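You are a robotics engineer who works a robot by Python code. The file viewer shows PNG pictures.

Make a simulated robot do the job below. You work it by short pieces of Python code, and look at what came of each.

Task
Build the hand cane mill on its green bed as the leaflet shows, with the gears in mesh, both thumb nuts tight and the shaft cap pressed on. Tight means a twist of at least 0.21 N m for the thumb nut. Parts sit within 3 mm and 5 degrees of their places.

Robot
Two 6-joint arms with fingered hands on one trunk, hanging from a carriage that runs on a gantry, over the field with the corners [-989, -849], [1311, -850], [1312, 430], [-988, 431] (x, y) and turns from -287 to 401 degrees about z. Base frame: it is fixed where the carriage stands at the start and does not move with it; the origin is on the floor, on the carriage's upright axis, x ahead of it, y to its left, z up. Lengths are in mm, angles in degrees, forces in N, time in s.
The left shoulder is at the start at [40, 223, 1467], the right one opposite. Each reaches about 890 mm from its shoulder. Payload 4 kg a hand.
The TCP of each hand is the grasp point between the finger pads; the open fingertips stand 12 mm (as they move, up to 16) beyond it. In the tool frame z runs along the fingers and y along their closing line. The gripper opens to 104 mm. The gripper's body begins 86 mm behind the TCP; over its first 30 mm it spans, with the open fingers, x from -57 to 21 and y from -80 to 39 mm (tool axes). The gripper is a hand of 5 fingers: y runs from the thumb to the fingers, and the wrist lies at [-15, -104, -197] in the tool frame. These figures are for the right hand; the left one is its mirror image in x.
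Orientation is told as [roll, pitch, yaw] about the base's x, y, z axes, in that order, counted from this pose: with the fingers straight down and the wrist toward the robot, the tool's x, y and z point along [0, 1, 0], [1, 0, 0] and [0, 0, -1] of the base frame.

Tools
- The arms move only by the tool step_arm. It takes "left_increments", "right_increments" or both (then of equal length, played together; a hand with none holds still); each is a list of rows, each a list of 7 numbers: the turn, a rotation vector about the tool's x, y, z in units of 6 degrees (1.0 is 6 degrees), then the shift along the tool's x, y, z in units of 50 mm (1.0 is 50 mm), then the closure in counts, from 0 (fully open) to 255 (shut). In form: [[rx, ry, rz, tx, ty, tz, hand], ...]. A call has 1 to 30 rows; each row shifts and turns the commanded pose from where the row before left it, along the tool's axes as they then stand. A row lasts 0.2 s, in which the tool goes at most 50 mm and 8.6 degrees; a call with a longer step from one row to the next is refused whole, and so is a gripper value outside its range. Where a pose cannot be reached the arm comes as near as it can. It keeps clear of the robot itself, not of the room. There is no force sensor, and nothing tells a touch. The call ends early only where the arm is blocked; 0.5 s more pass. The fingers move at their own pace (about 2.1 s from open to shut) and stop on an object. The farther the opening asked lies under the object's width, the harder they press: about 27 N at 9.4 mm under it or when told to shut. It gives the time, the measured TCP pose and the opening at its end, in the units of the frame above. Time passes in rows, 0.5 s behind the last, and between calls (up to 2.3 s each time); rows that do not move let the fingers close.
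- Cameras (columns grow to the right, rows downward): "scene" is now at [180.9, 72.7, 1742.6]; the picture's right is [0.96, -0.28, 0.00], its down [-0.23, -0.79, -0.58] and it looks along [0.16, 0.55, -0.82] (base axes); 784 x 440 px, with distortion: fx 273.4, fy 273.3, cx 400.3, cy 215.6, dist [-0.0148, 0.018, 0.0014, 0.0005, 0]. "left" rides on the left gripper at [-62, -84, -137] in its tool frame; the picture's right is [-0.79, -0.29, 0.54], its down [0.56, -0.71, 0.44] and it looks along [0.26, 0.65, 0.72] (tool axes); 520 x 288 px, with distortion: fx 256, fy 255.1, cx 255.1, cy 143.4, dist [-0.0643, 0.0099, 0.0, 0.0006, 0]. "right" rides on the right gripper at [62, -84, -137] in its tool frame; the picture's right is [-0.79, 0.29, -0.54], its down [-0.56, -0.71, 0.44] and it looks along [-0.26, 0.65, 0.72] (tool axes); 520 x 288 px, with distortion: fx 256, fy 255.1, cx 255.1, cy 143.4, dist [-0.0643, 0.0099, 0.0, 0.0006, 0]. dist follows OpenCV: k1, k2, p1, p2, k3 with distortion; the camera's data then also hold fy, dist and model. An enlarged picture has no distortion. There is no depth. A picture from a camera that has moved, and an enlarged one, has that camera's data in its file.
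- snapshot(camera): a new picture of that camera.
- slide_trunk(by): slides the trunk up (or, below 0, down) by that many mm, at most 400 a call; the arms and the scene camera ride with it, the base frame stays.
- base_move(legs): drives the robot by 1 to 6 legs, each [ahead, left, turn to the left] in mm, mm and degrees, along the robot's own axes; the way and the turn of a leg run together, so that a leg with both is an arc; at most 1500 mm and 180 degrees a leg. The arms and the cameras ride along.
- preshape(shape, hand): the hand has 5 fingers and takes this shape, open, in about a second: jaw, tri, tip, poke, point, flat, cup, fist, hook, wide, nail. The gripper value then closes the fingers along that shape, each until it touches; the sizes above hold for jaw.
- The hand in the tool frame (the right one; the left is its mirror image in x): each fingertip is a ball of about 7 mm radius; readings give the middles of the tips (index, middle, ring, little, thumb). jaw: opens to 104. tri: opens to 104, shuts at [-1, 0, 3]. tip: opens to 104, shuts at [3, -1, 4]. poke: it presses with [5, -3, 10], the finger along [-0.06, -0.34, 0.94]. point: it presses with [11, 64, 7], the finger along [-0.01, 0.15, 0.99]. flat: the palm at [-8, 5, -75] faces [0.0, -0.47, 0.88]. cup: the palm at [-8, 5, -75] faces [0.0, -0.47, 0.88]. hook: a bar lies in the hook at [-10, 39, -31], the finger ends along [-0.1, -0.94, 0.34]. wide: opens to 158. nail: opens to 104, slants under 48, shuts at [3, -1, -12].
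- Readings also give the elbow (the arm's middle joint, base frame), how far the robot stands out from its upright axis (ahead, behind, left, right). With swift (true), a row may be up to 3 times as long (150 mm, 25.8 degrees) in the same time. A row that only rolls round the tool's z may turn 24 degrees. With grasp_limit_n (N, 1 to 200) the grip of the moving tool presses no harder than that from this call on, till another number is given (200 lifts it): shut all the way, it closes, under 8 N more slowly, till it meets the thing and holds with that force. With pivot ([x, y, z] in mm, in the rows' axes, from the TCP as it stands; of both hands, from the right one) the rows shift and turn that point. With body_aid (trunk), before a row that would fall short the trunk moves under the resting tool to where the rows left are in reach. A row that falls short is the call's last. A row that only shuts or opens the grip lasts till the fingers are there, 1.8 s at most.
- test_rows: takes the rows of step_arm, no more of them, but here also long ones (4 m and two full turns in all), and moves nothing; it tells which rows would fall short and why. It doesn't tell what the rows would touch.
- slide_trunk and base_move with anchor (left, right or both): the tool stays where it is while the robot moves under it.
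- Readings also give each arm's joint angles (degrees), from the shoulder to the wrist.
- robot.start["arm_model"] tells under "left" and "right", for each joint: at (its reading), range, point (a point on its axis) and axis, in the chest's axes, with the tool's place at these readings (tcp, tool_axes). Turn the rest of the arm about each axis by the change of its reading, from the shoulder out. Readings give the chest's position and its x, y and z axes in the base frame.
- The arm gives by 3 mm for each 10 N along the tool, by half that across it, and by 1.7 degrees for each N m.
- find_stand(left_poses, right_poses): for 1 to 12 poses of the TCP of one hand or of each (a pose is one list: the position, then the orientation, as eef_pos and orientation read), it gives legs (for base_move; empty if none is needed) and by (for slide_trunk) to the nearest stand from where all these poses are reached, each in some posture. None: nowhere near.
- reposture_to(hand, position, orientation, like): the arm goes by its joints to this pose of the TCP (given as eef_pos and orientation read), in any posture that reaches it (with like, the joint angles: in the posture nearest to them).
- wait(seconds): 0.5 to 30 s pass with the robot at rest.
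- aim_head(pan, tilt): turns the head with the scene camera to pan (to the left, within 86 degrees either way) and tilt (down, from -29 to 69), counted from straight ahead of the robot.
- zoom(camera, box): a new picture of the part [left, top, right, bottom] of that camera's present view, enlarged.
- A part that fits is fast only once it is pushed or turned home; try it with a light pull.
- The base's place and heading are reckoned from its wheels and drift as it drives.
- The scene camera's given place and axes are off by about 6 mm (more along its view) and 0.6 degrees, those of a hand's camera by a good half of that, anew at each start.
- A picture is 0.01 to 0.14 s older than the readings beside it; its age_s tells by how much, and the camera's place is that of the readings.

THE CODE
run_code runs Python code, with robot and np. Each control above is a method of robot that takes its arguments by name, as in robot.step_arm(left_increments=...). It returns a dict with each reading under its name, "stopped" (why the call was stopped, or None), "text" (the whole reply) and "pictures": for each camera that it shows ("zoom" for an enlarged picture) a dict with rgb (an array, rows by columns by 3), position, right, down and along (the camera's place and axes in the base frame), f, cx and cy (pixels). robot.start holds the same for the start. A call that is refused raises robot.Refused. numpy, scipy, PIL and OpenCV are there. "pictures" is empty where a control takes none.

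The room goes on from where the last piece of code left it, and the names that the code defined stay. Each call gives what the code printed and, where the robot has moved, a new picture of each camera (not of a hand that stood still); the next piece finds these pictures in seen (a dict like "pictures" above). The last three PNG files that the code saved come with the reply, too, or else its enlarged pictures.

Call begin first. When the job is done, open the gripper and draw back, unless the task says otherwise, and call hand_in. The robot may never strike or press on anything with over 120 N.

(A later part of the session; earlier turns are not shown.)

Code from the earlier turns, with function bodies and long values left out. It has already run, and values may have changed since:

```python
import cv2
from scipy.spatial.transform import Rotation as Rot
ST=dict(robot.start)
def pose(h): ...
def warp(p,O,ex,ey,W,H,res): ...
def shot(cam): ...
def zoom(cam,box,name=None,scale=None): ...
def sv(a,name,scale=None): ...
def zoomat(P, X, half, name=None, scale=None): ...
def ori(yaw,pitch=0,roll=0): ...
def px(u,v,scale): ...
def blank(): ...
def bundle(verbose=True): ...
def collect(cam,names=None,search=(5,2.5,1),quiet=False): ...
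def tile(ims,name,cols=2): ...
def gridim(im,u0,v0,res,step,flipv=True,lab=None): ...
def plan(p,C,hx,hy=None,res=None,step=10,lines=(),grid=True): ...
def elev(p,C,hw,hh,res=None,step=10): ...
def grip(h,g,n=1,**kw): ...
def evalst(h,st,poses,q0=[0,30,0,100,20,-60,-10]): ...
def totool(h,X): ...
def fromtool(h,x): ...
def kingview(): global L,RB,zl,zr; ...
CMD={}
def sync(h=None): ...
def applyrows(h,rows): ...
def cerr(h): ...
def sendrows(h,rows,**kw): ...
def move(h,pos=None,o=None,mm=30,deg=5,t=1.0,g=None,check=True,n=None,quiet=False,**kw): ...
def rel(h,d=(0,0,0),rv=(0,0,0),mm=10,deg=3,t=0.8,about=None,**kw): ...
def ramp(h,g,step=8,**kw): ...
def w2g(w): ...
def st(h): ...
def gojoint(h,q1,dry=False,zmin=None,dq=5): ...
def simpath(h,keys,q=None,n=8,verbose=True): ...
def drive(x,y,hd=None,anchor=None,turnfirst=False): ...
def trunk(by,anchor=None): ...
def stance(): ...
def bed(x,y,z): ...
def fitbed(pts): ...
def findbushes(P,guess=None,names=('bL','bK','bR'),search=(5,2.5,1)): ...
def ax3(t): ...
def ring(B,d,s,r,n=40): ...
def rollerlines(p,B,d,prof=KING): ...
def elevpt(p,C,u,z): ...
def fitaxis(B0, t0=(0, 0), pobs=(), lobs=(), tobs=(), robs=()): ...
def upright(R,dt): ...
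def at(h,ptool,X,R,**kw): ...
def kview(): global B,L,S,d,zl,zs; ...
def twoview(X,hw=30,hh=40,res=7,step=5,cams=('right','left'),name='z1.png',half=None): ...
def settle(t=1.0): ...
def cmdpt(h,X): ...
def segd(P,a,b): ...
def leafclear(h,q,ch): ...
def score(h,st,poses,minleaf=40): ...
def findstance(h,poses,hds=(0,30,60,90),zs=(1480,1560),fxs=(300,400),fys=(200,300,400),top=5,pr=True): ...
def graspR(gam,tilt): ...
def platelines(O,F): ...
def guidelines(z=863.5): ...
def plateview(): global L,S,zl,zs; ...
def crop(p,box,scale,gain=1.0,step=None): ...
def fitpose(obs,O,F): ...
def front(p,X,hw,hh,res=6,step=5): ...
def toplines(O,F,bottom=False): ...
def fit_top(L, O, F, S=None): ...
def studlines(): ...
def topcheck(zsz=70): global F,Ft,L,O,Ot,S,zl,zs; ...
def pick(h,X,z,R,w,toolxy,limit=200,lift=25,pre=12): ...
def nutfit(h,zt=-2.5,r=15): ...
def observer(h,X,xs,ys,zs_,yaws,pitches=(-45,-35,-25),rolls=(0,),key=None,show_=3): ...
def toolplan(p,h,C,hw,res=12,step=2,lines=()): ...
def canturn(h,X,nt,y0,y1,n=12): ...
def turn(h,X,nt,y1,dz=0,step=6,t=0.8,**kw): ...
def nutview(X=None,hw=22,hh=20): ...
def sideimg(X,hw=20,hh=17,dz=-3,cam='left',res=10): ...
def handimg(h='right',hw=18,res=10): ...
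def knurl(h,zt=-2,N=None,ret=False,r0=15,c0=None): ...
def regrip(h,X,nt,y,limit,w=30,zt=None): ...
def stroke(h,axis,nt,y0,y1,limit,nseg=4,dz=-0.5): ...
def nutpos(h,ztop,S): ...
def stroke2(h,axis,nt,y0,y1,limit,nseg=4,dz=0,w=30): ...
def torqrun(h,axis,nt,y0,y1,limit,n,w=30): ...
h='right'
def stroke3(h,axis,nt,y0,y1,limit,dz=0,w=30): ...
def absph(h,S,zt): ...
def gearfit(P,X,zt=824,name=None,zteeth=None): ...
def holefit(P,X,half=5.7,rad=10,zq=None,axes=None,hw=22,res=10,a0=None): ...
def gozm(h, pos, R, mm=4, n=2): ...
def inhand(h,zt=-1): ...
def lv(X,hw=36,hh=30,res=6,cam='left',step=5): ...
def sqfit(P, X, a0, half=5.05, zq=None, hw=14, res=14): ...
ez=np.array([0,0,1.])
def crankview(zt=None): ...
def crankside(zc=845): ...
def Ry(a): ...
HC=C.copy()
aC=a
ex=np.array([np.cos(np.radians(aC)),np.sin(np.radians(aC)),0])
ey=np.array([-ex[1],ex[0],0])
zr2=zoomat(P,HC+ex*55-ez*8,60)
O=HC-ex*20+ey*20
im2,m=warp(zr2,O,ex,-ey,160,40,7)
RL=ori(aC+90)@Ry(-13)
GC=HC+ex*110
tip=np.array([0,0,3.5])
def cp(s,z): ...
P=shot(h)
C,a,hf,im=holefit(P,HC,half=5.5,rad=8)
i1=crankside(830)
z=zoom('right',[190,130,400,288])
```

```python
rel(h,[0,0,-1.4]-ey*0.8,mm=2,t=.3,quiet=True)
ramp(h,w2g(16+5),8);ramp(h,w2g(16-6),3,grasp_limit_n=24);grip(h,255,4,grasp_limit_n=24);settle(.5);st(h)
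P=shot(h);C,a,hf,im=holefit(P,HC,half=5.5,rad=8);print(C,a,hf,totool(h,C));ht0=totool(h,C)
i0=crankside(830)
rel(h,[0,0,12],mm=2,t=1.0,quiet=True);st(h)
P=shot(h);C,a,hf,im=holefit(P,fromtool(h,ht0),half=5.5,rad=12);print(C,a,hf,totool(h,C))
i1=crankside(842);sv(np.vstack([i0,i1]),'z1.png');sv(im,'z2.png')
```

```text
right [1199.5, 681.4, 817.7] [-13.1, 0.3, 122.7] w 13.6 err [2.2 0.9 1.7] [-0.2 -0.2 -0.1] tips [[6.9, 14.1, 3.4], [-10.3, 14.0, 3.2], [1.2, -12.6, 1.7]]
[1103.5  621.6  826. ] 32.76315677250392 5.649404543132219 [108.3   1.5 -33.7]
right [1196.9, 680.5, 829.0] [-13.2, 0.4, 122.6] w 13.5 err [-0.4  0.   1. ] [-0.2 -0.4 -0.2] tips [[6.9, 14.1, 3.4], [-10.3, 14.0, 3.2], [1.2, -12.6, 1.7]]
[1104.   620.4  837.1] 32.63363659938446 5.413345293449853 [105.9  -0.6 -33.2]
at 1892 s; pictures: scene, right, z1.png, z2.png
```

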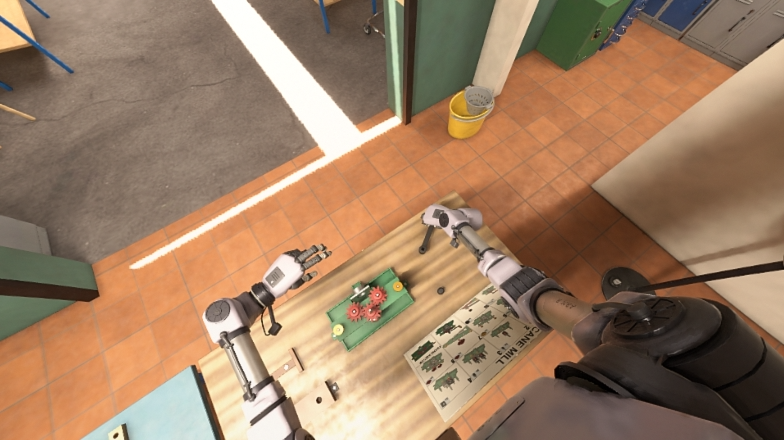

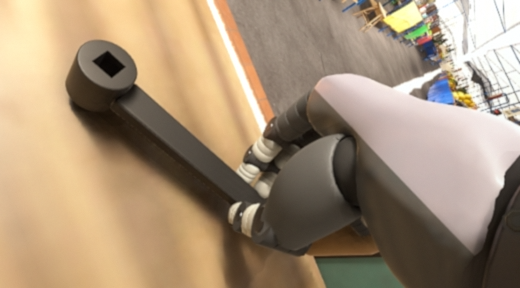

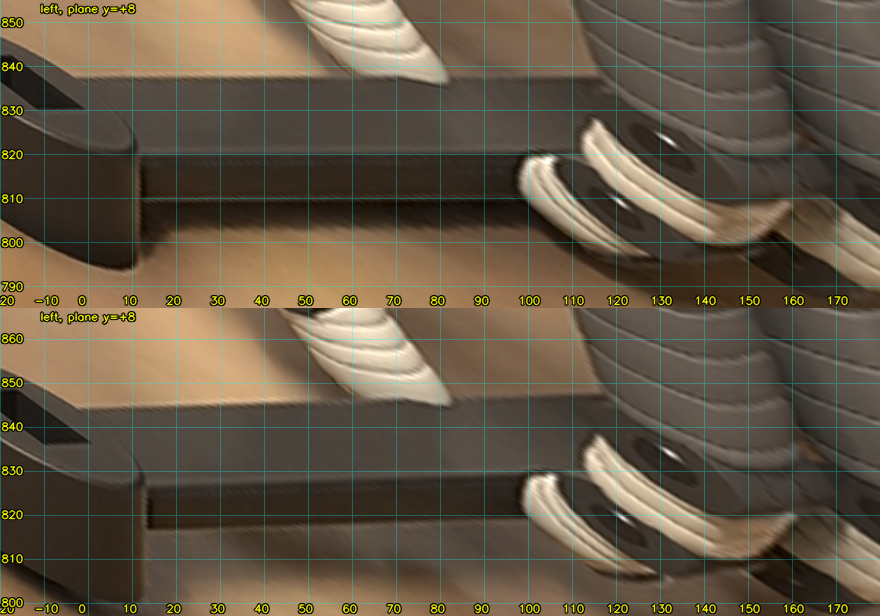

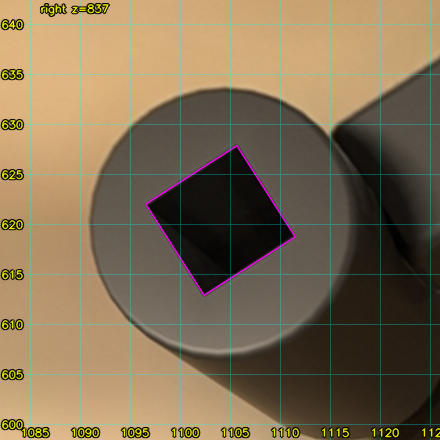

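```python
rel(h,[0,0,215],mm=10,t=.5,quiet=True)
def hubcheck():
    P=shot(h);C,a,hf,im=holefit(P,fromtool(h,ht0+[0,0,3]),half=5.45,rad=12);print('hub',np.round(C,1),'a %.1f hf %.2f'%(a,hf),np.round(totool(h,C),1),'w',ST[h+'_width']);return C,a,im
hubcheck()
RK=ori(90.2)@Ry(-13)
move(h,[1150,560,1045],RK,mm=10,deg=2.5,t=.5,quiet=True);hubcheck()
drive(615,190)
C,a,im=hubcheck();st(h);sv(im,'z1.png')
```

```text
hub [1100.3  623.7 1050. ] a 31.9 hf 5.68 [107.9   4.9 -30.7] w 13.0
hub [1037.8  569.  1051.6] a 88.4 hf 5.80 [108.    9.8 -30.7] w 12.8
base [616.4, 188.0, 89.8] chest [616.8, 189.4, 1539.2]
hub [ 830.3  533.7 1053. ] a 89.0 hf 5.64 [107.1   5.2 -30.4] w 13.5
right [941.5, 529.3, 1047.4] [-13.0, 0.0, 90.4] w 13.5 err [0. 0. 0.] [0. 0. 0.] tips [[6.9, 14.1, 3.4], [-9.9, 13.8, 3.3], [1.2, -12.6, 1.7]]
at 1904 s; pictures: scene, right, left, z1.png
```

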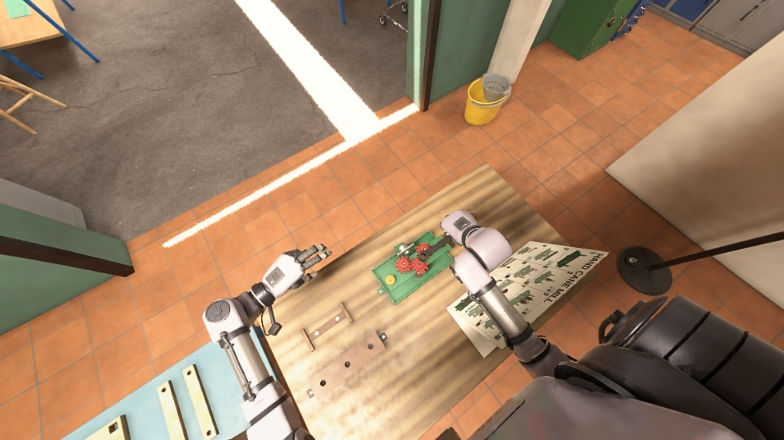

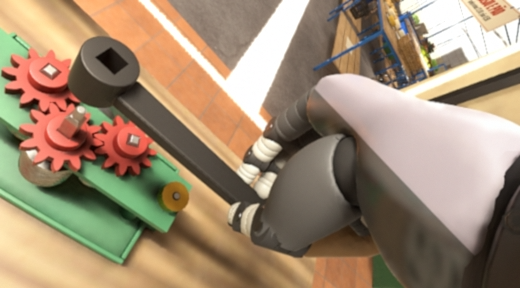

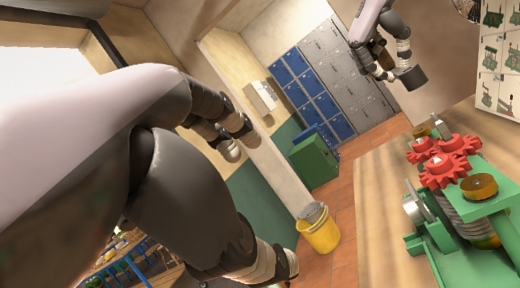

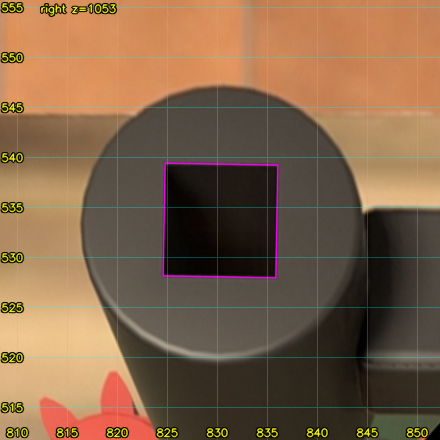

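```python
sync('left');move('left',[630,660,985],ori(10,-45),mm=15,t=.3,quiet=True)
rel(h,[0,0,-25],mm=5,t=1.5,quiet=True)
for i in range(3):
    C,a,im=hubcheck();settle(.7)
Pl=shot('left');print(Pl['position'])
twoview(np.array([831,535.5,1000]),hw=30,hh=42,res=8,step=5)
```

```text
hub [ 833.2  537.  1025.6] a 88.8 hf 5.76 [106.    7.8 -30.2] w 13.6
hub [ 833.6  533.2 1025.6] a 0.9 hf 5.81 [105.6   3.9 -30.1] w 12.8
hub [ 833.6  533.1 1025.6] a 0.8 hf 5.81 [105.7   3.9 -30.1] w 12.8
[ 490.3  573.8 1019.9]
at 1913 s; pictures: scene, right, left, z1.png
```

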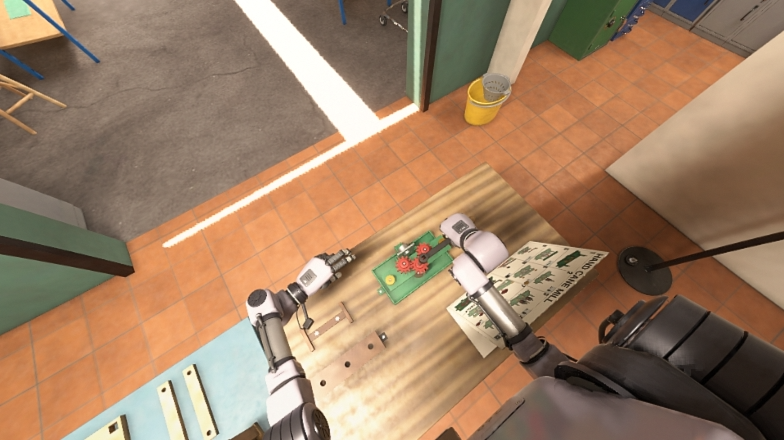

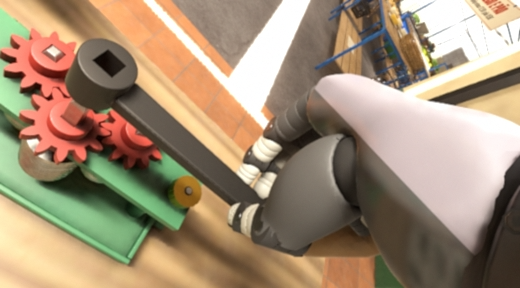

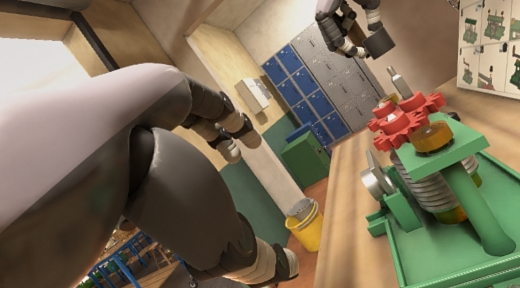

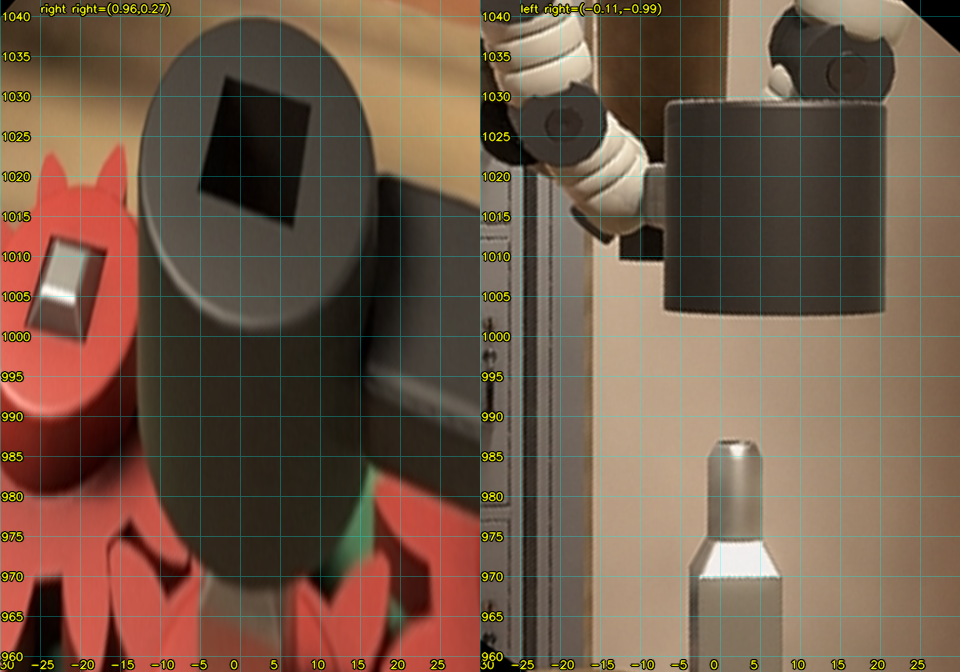

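```python
grip(h,255,3,grasp_limit_n=200);settle(1)
ht0=totool(h,np.array([833,534,1029.]))-[0,0,3]
for i in range(6):
    C,a,im=hubcheck();settle(.6)
twoview(np.array([831,535.5,1000]),hw=30,hh=42,res=8,step=5)
```

```text
hub [ 833.9  533.2 1029. ] a 89.7 hf 5.65 [104.5   4.  -33.4] w 12.4
hub [ 833.9  533.2 1029. ] a 89.6 hf 5.65 [104.5   3.9 -33.4] w 12.4
hub [ 833.9  533.2 1029. ] a 89.6 hf 5.65 [104.5   3.9 -33.4] w 12.4
hub [ 833.9  533.2 1029. ] a 89.6 hf 5.64 [104.6   3.9 -33.4] w 12.4
hub [ 833.9  533.2 1029. ] a 89.6 hf 5.65 [104.5   3.9 -33.4] w 12.4
hub [ 833.9  533.2 1029. ] a 89.6 hf 5.65 [104.5   3.9 -33.4] w 12.4
at 1918 s; pictures: scene, z1.png
```

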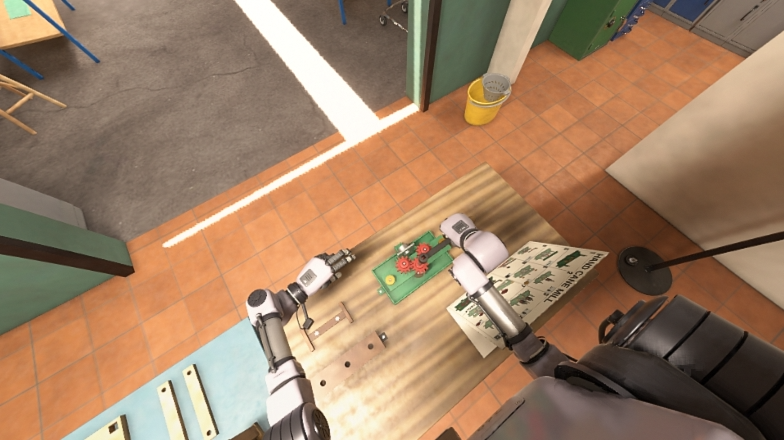

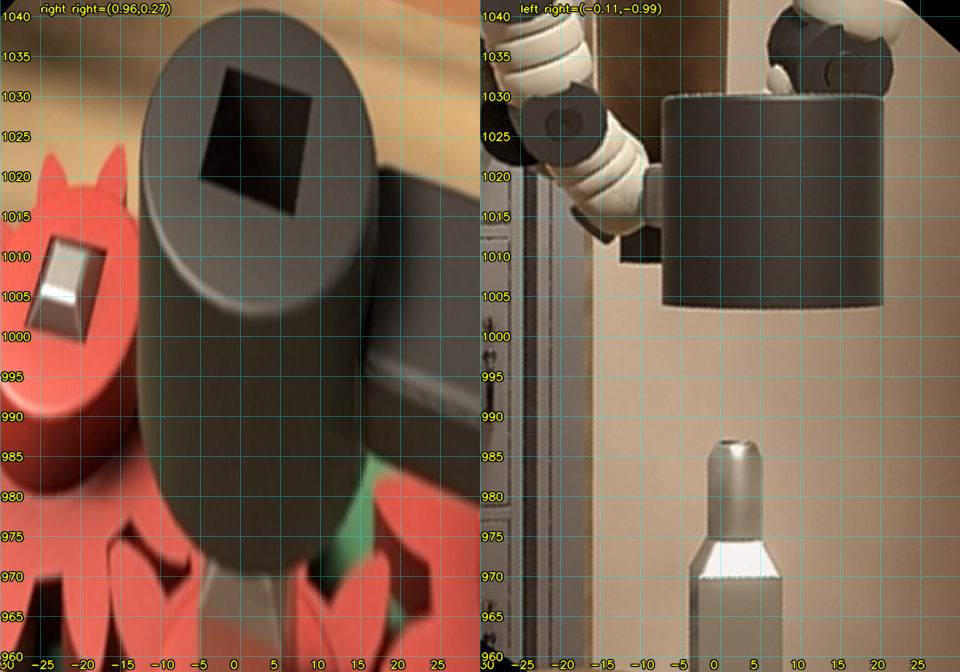

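```python
rel(h,[-3.85,5.15,-4],rv=[0,0,0.4],about=CMD[h][0]+CMD[h][1]@(ht0+[0,0,3]),mm=2,t=0.1,quiet=True)
rel(h,[0,0,-8],mm=2,t=1.2,quiet=True);st(h)
hubcheck()
twoview(np.array([831,535.5,990]),hw=26,hh=42,res=9,step=5)
```

```text
right [940.0, 534.5, 1009.7] [-13.1, 0.1, 90.9] w 12.3 err [ 2.3 -0.7 -0.7] [-0.1 -0.1  0.1] tips [[6.3, 13.5, 2.8], [-9.8, 14.2, 4.2], [-0.7, -13.2, 1.8]]
hub [ 829.7  534.5 1018.5] a 1.0 hf 5.62 [105.4   1.7 -33.6] w 12.3
at 1922 s; pictures: scene, right, z1.png
```

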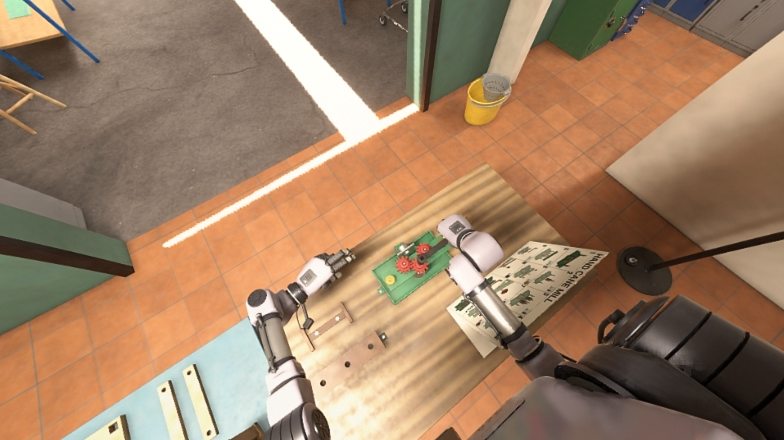

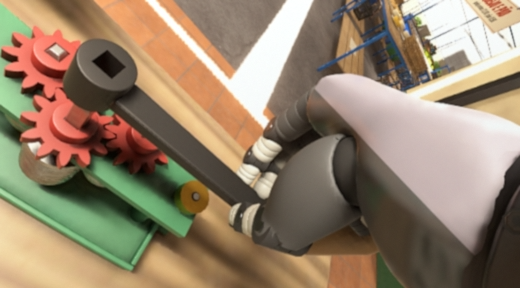

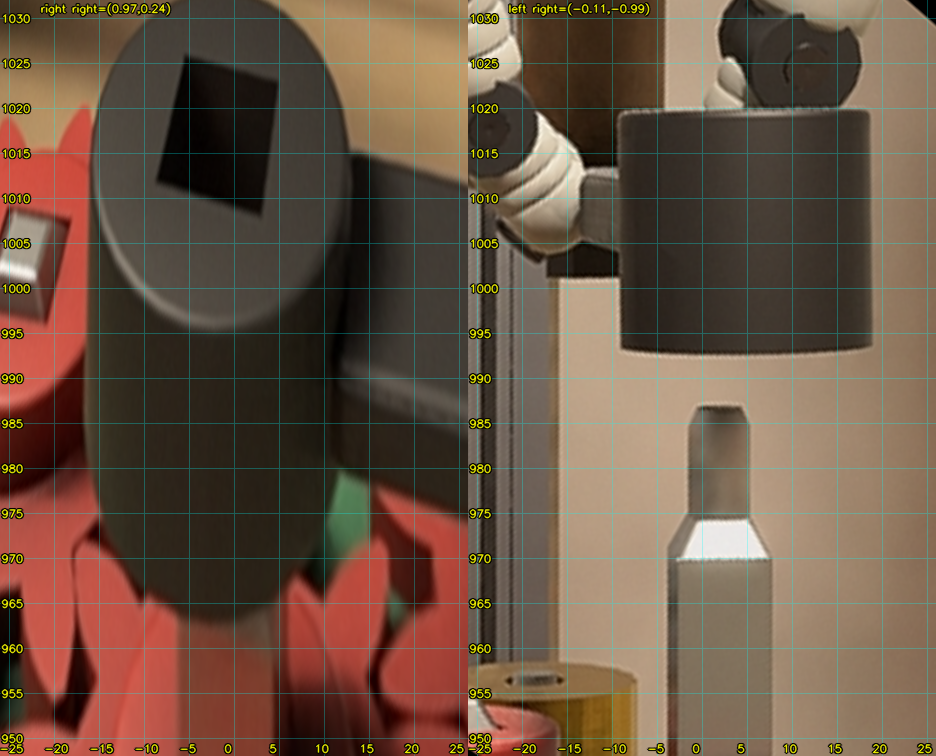

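```python
HB=np.array([829.5,534,993.3])+(CMD[h][0]-pose(h)[0])
rel(h,[1.2,3.0,-2],rv=[0.7,-1.0,-0.7],about=HB,mm=1,deg=.4,t=1.2,quiet=True);st(h)
hubcheck()
twoview(np.array([831,535.5,990]),hw=26,hh=42,res=9,step=5)
```

```text
right [940.7, 537.6, 1009.5] [-14.0, -0.3, 90.4] w 12.3 err [ 2.1  0.9 -0.8] [-0.4  0.   0.3] tips [[7.4, 13.2, 4.2], [-9.8, 14.2, 4.2], [-0.1, -13.2, 1.2]]
hub [ 828.6  540.1 1016.6] a 0.4 hf 5.69 [107.    3.3 -34. ] w 12.3
at 1925 s; pictures: scene, z1.png
```

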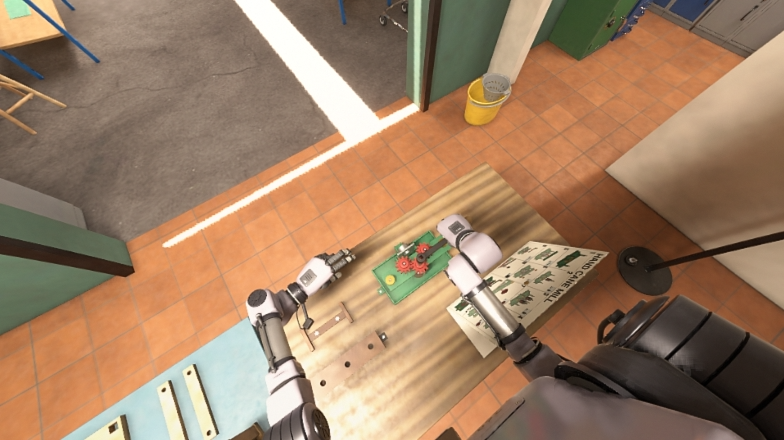

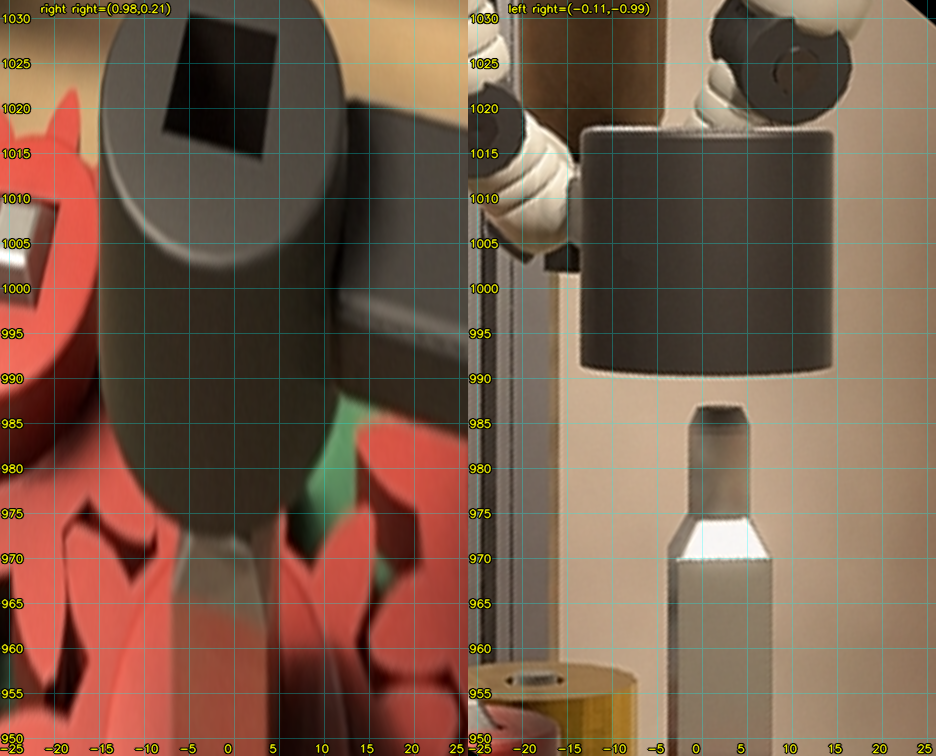

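```python
rel(h,[0.7,-1.4,0],mm=1,t=.6,quiet=True)
ims=[lv(np.array([831,535.5,990]),hw=24,hh=32,res=8)]
rel(h,[0,0,-13],mm=1.5,t=1.0,quiet=True);st(h);hubcheck()
ims.append(lv(np.array([831,535.5,990]),hw=24,hh=32,res=8));ims.append(lv(np.array([831,535.5,980]),hw=24,hh=32,res=8,cam='right'))
tile(ims,'z1.png',3)
```

```text
right [940.8, 535.7, 997.3] [-14.2, -0.5, 90.2] w 12.3 err [ 1.5  0.4 -0. ] [-0.2 -0.2  0.1] tips [[7.4, 13.2, 4.2], [-10.0, 12.9, 3.4], [-0.1, -13.2, 1.2]]
hub [ 830.8  537.3 1004. ] a 0.1 hf 5.59 [105.    2.  -33.5] w 12.3
at 1929 s; pictures: scene, right, z1.png
```

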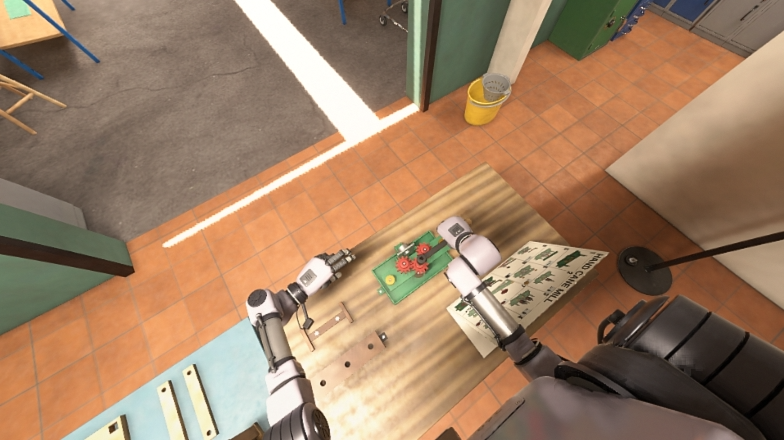

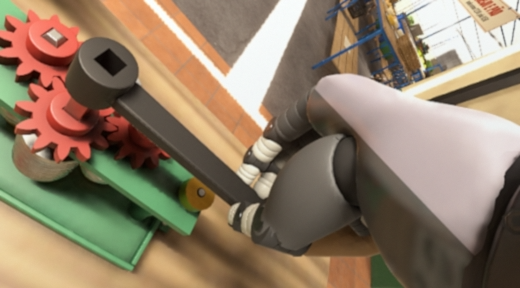

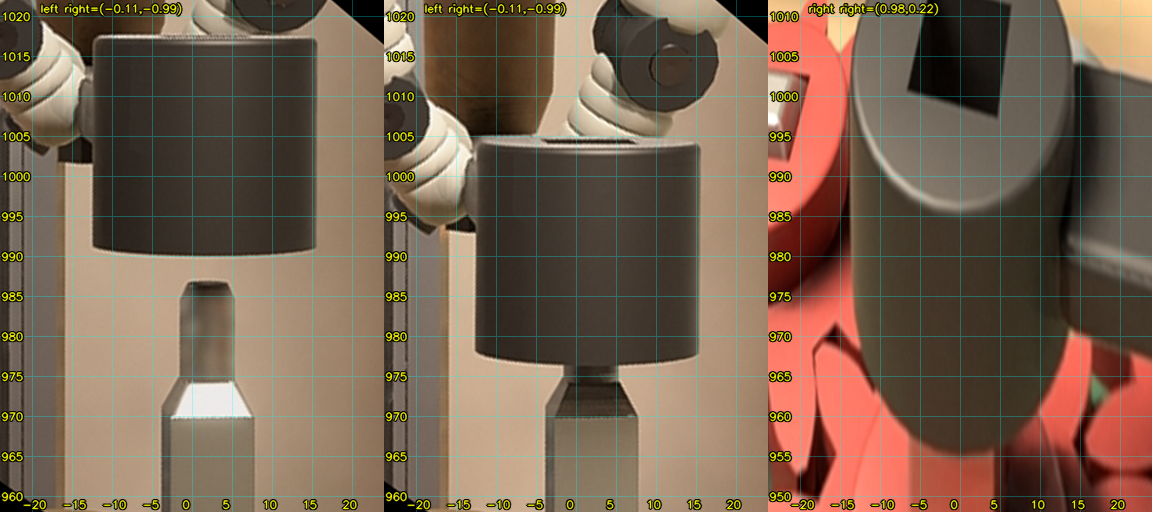

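```python
rel(h,[-0.3,-0.5,0],mm=1,t=.2,quiet=True)
ims=[]
for dz in (-10,-8):
    rel(h,[0,0,dz],mm=1.2,t=.8,quiet=True);st(h);hubcheck()
    ims.append(lv(np.array([831,535.5,970]),hw=24,hh=32,res=8))
ims.append(lv(np.array([831,535.5,965]),hw=24,hh=32,res=8,cam='right'))
tile(ims,'z1.png',3)
```

```text
right [941.1, 535.4, 986.0] [-14.2, -0.5, 90.2] w 12.3 err [ 2.1  0.6 -1.3] [-0.2 -0.2  0.1] tips [[7.3, 13.2, 4.1], [-9.4, 14.1, 4.1], [-0.1, -13.2, 1.2]]
hub [830.7 539.2 992.7] a 89.8 hf 5.74 [105.3   4.3 -33.6] w 12.3
right [940.8, 536.1, 977.9] [-14.1, -0.5, 90.3] w 8.7 err [ 1.8  1.3 -1.4] [-0.2 -0.1  0.2] tips [[7.1, 12.1, 4.3], [-9.9, 11.6, 3.6], [-0.4, -10.8, 2.9]]
hub [840.4 541.7 984.8] a 80.7 hf 5.60 [ 95.7   6.2 -31.1] w 8.7
at 1936 s; pictures: scene, right, z1.png
```

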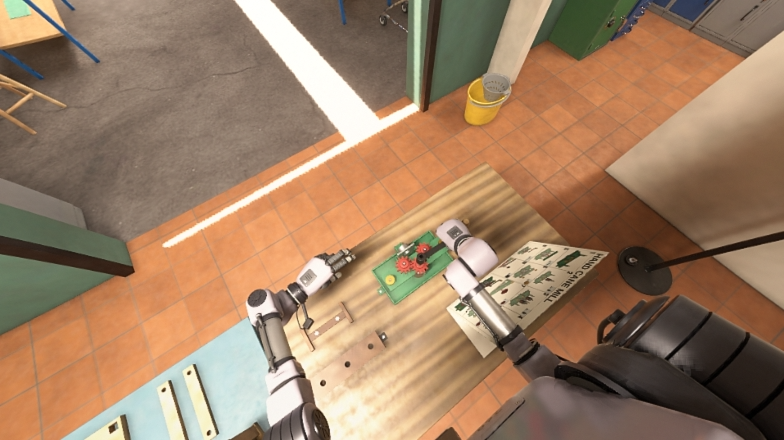

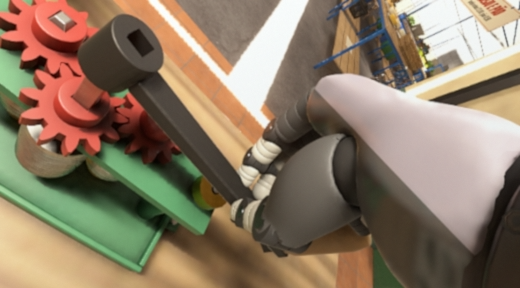

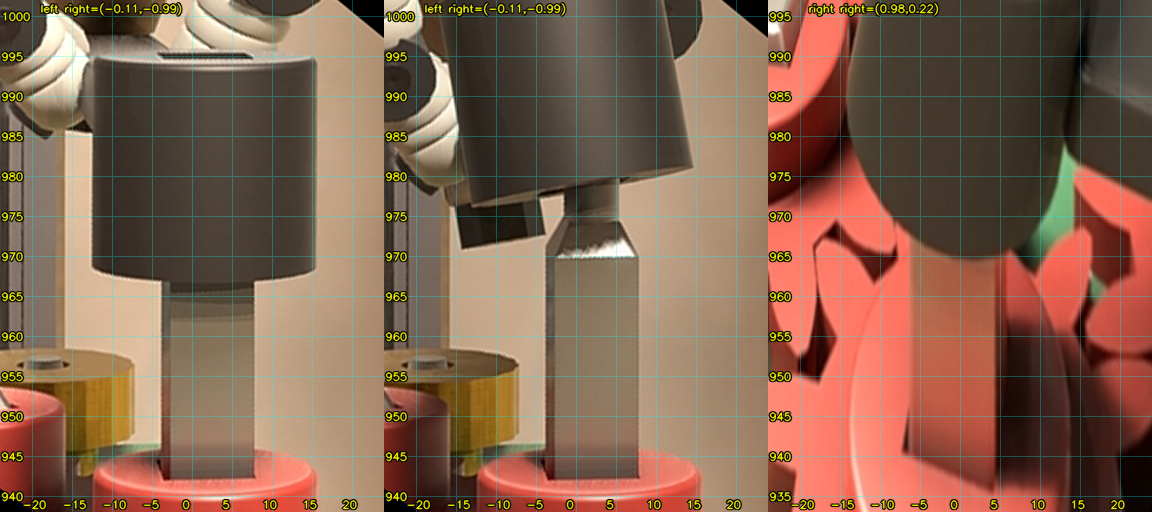

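```python
P=shot(h);z=zoom('right',[170,120,350,260]);sv(cv2.resize(z['rgb'],None,fx=1.8,fy=1.8,interpolation=cv2.INTER_CUBIC),'z1.png');zr=z
Pl=shot('left');X=np.array([880,535,990.]);zl=zoomat(Pl,X,60);sv(elev(zl,np.array([940,535,985.]),55,60,res=7,step=5),'z2.png')
Ps=shot('scene');zs_=zoomat(Ps,np.array([915,535,980.]),90);sv(plan(zs_,[915,535,985],120,60,res=4,step=10),'z3.png')
st(h)
```

```text
right [940.8, 536.1, 977.9] [-14.1, -0.5, 90.3] w 8.7 err [ 1.8  1.3 -1.4] [-0.2 -0.1  0.2] tips [[7.1, 12.1, 4.3], [-9.9, 11.6, 3.6], [-0.4, -10.8, 2.9]]
at 1936 s; pictures: z1.png, z2.png, z3.png
```

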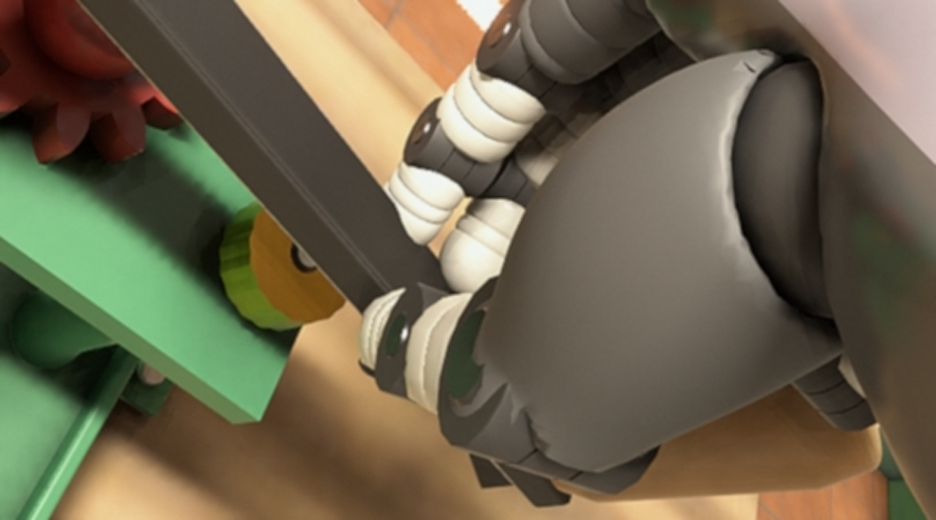

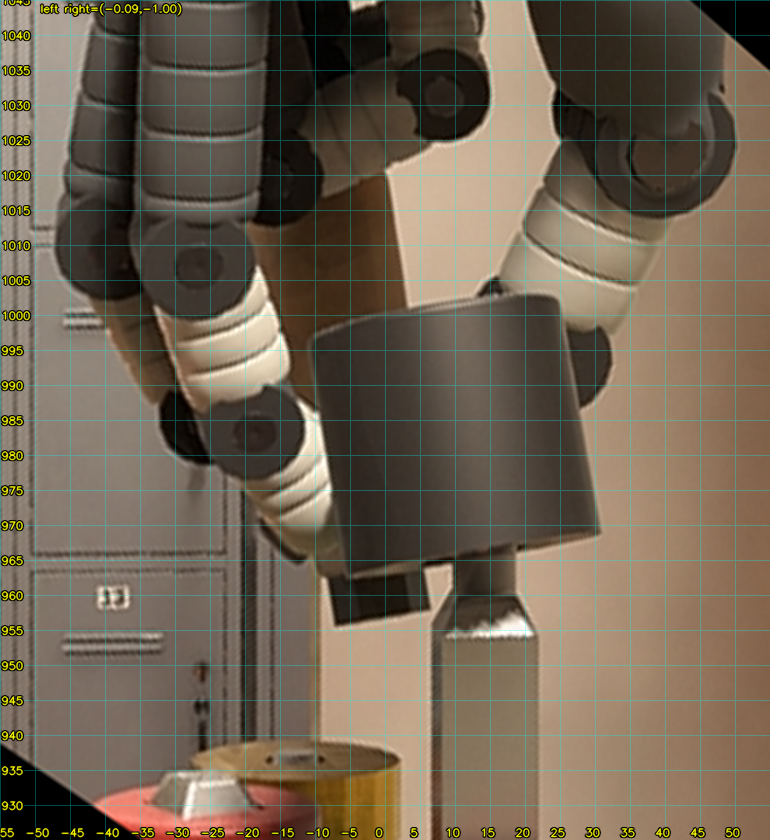

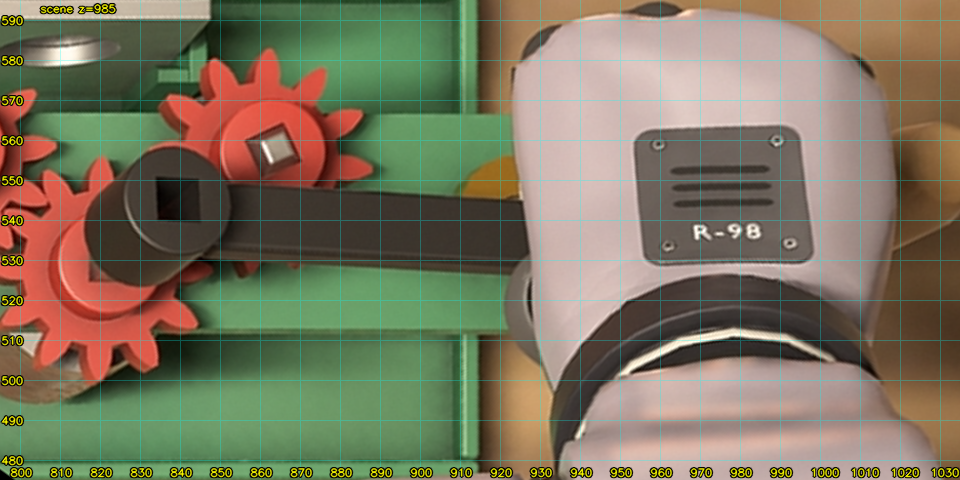

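```python
HB=np.array([831.3,537.8,978.])+(CMD[h][0]-pose(h)[0])
D=Rot.from_rotvec(np.radians([10.5,-10,0])).as_matrix();pn=HB+D@(CMD[h][0]-HB);Rn=D@CMD[h][1]
sc,qs=score('right',stance(),[(pn,Rn),(pn-[0,0,37],Rn)]);print(sc,[q['q'].round() for q in qs],pn)
rel(h,[0,-1.0,0],rv=[5,-5,0],about=HB,mm=1.5,deg=.8,t=1.0,quiet=True);HB+=[0,-1,0];st(h)
def cview():
    ims=[lv(np.array([831,535.5,975]),hw=26,hh=36,res=8),lv(np.array([831,535.5,975]),hw=26,hh=36,res=8,cam='right')]
    Ps=shot('scene');zs_=zoomat(Ps,np.array([880,535,980.]),70);ims.append(plan(zs_,[875,535,985],64,48,res=6,step=10)[:,100:-100]);return ims
tile(cview(),'z1.png',3)
```

```text
14.85 [array([-28.,  -4.,   0., 106., -38., -31.,  14.]), array([-27.,  -2.,   0.,  96., -47., -25.,  27.])] [937.4 533.1 997.9]
right [940.7, 533.7, 987.1] [-18.9, -5.7, 90.2] w 9.3 err [ 2.1  0.3 -1.6] [ 0.   0.1 -0.2] tips [[7.1, 12.1, 4.3], [-10.4, 10.7, 4.1], [-0.7, -11.2, 1.9]]
at 1939 s; pictures: scene, right, z1.png
```

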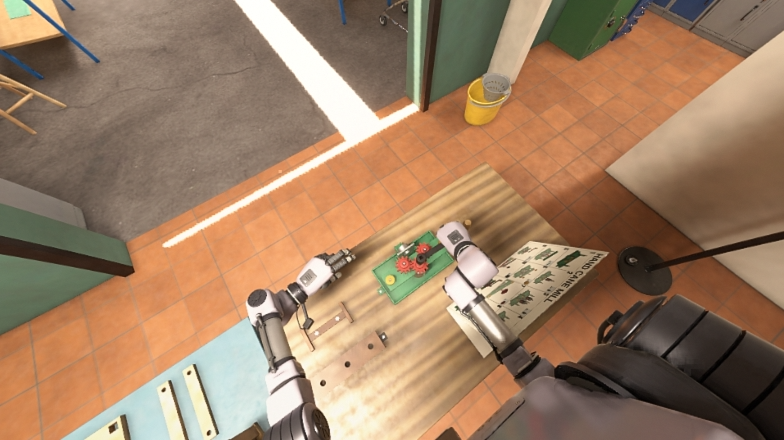

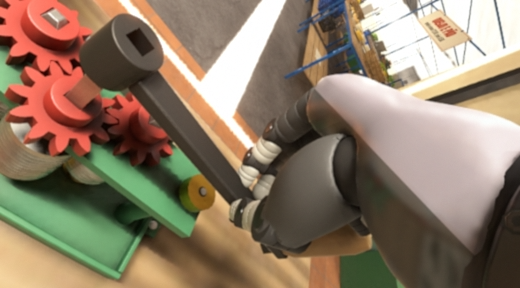

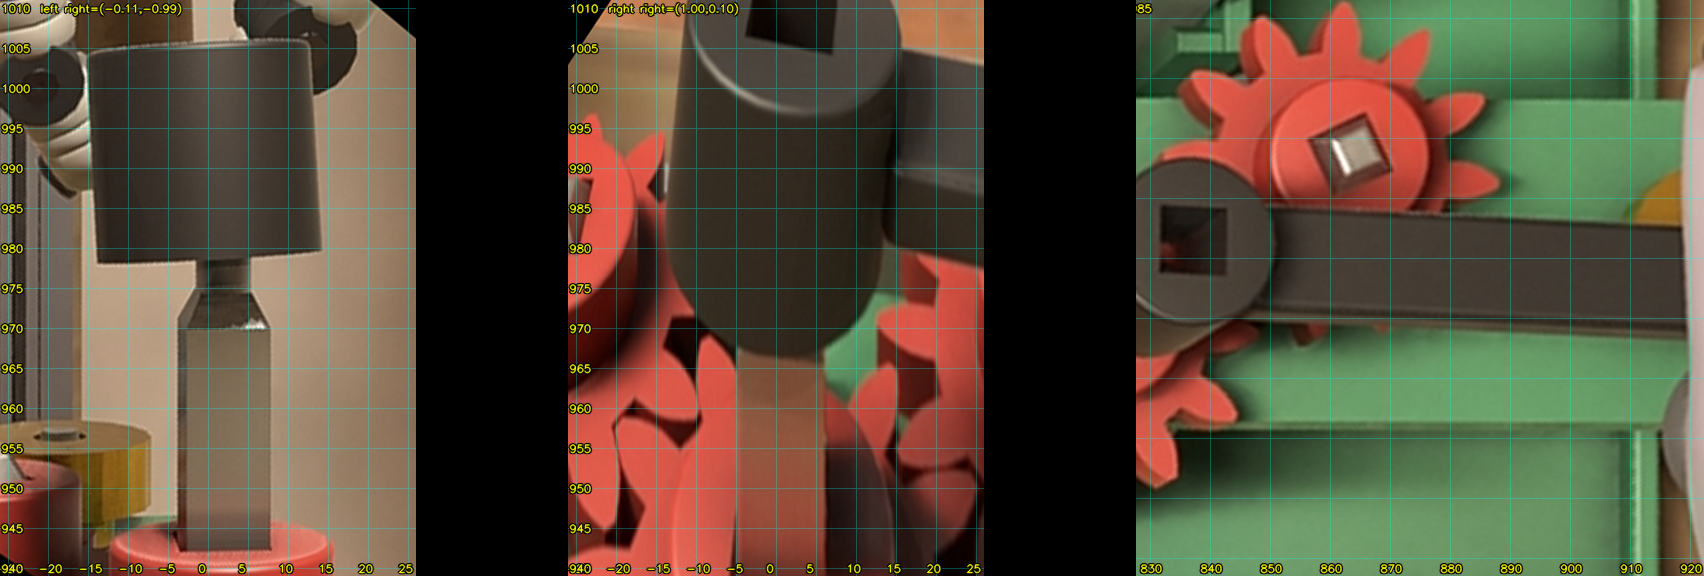

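```python
rel(h,[0.6,-1.6,0],rv=[2.5,-6,0],about=HB+[0,0,1],mm=1.5,deg=.8,t=1.0,quiet=True);HB+=[0.6,-1.6,1];st(h)
def cview(z=975):
    ims=[lv(np.array([831,535.5,z]),hw=26,hh=36,res=8),lv(np.array([831,535.5,z+5]),hw=26,hh=36,res=8,cam='right')]
    return ims
def hubtop(z):
    P=shot(h);C,a,hf,im=holefit(P,np.array([831,536,z]),half=5.55,rad=6,hw=26,res=8);print('hole',np.round(C,1),'a %.1f hf %.2f'%(a,hf));return im
tile(cview()+[hubtop(1005)],'z1.png',3)
```

```text
right [941.3, 532.4, 998.3] [-25.1, -8.0, 91.1] w 9.3 err [ 3.6  1.2 -1.7] [-0.1  0.  -0. ] tips [[7.1, 12.1, 4.3], [-10.4, 10.7, 4.1], [-0.7, -11.2, 1.9]]
hole [ 830.2  537.5 1005. ] a 87.4 hf 5.51
at 1942 s; pictures: scene, right, z1.png
```

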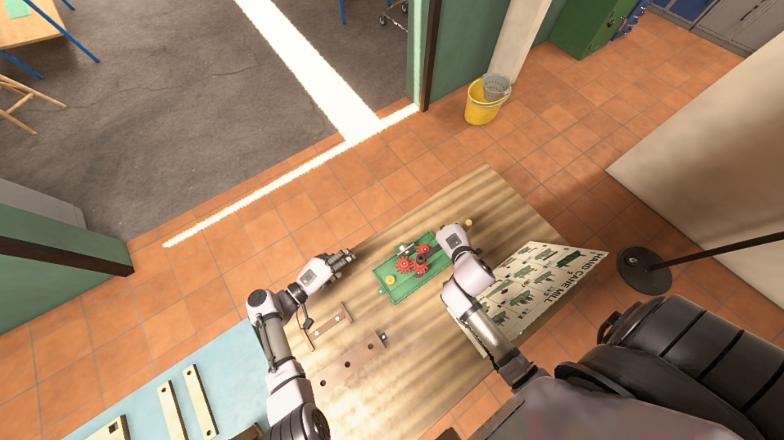

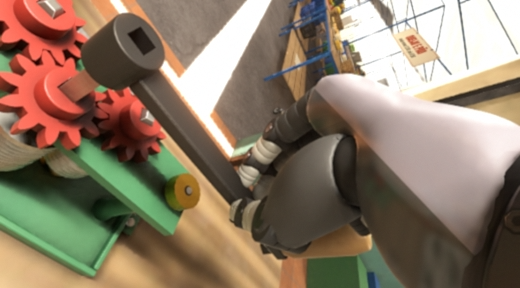

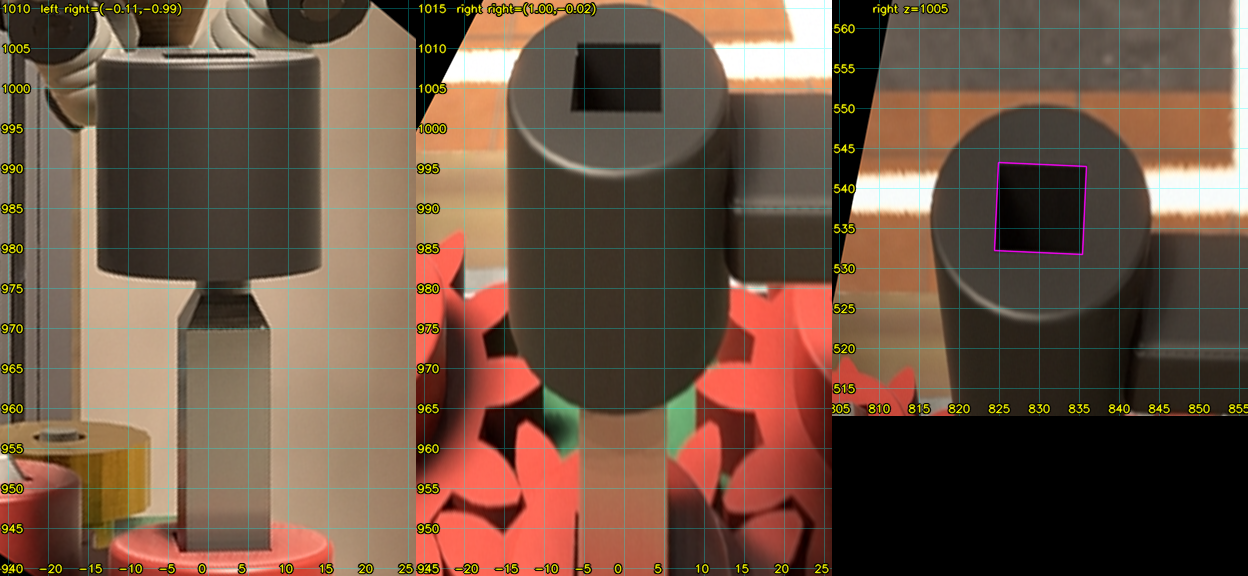

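```python
rel(h,[0.6,-1.8,0],rv=[0,0,2.6],about=HB,mm=1,deg=.5,t=1.0,quiet=True);HB+=[0.6,-1.8,0];st(h)
tile(cview()+[hubtop(1004)],'z1.png',3)
```

```text
right [940.2, 535.7, 998.5] [-25.3, -8.1, 93.5] w 9.3 err [ 1.9  1.5 -1.5] [ 0.  -0.2 -0.2] tips [[7.1, 12.1, 4.3], [-10.4, 10.7, 4.1], [-0.7, -11.2, 1.9]]
hole [ 830.6  537.3 1004. ] a 0.2 hf 5.54
at 1944 s; pictures: scene, right, z1.png
```

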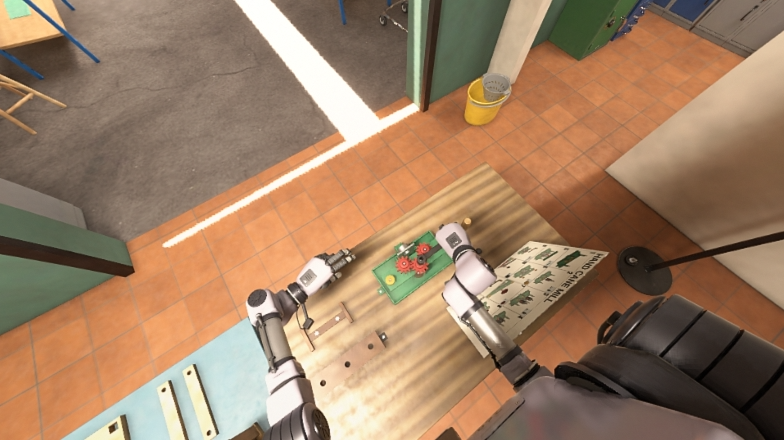

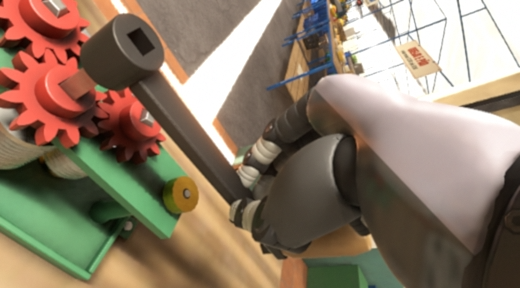

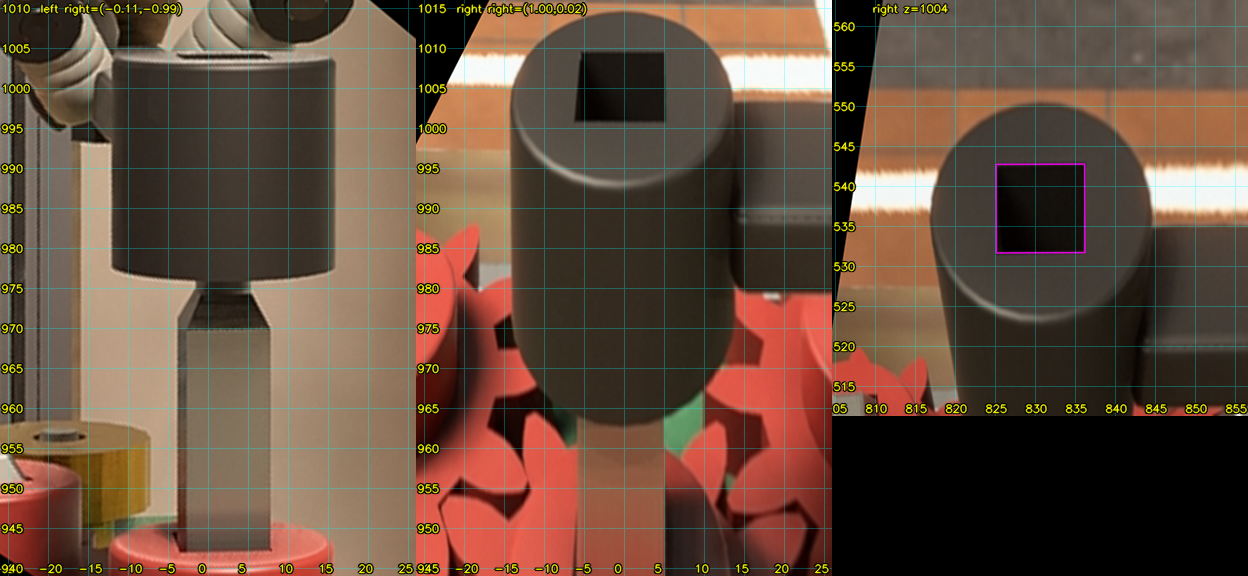

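```python
def two(z):
    return [lv(np.array([831,535.5,z]),hw=18,hh=22,res=11,step=2),lv(np.array([831,535.5,z-3]),hw=18,hh=22,res=11,cam='right',step=2)]
def hubpix():
    # hub top position in the hand picture (fixed while the grip holds)
    P=shot(h);C,a,hf,im=holefit(P,fromtool(h,HT),half=5.55,rad=5,hw=26,res=8);return totool(h,C)-HT,a,hf
HT=totool(h,np.array([830.6,537.3,1004.]))
rel(h,[-0.15,0,-5],mm=0.8,t=.8,quiet=True);print(hubpix(),ST[h+'_width']);i1=two(978)
rel(h,[0,0,-4],mm=0.8,t=.8,quiet=True);print(hubpix(),ST[h+'_width']);i2=two(974)
tile(i1+i2,'z1.png',4)
```

```text
(array([-0. , -2.6, -0.4]), np.float64(89.9809972721565), np.float64(5.501433215573544)) 9.3
(array([ 0.3,  0.6, -0.1]), np.float64(0.18600084143726478), np.float64(5.563246306159096)) 9.3
at 1948 s; pictures: scene, right, z1.png
```

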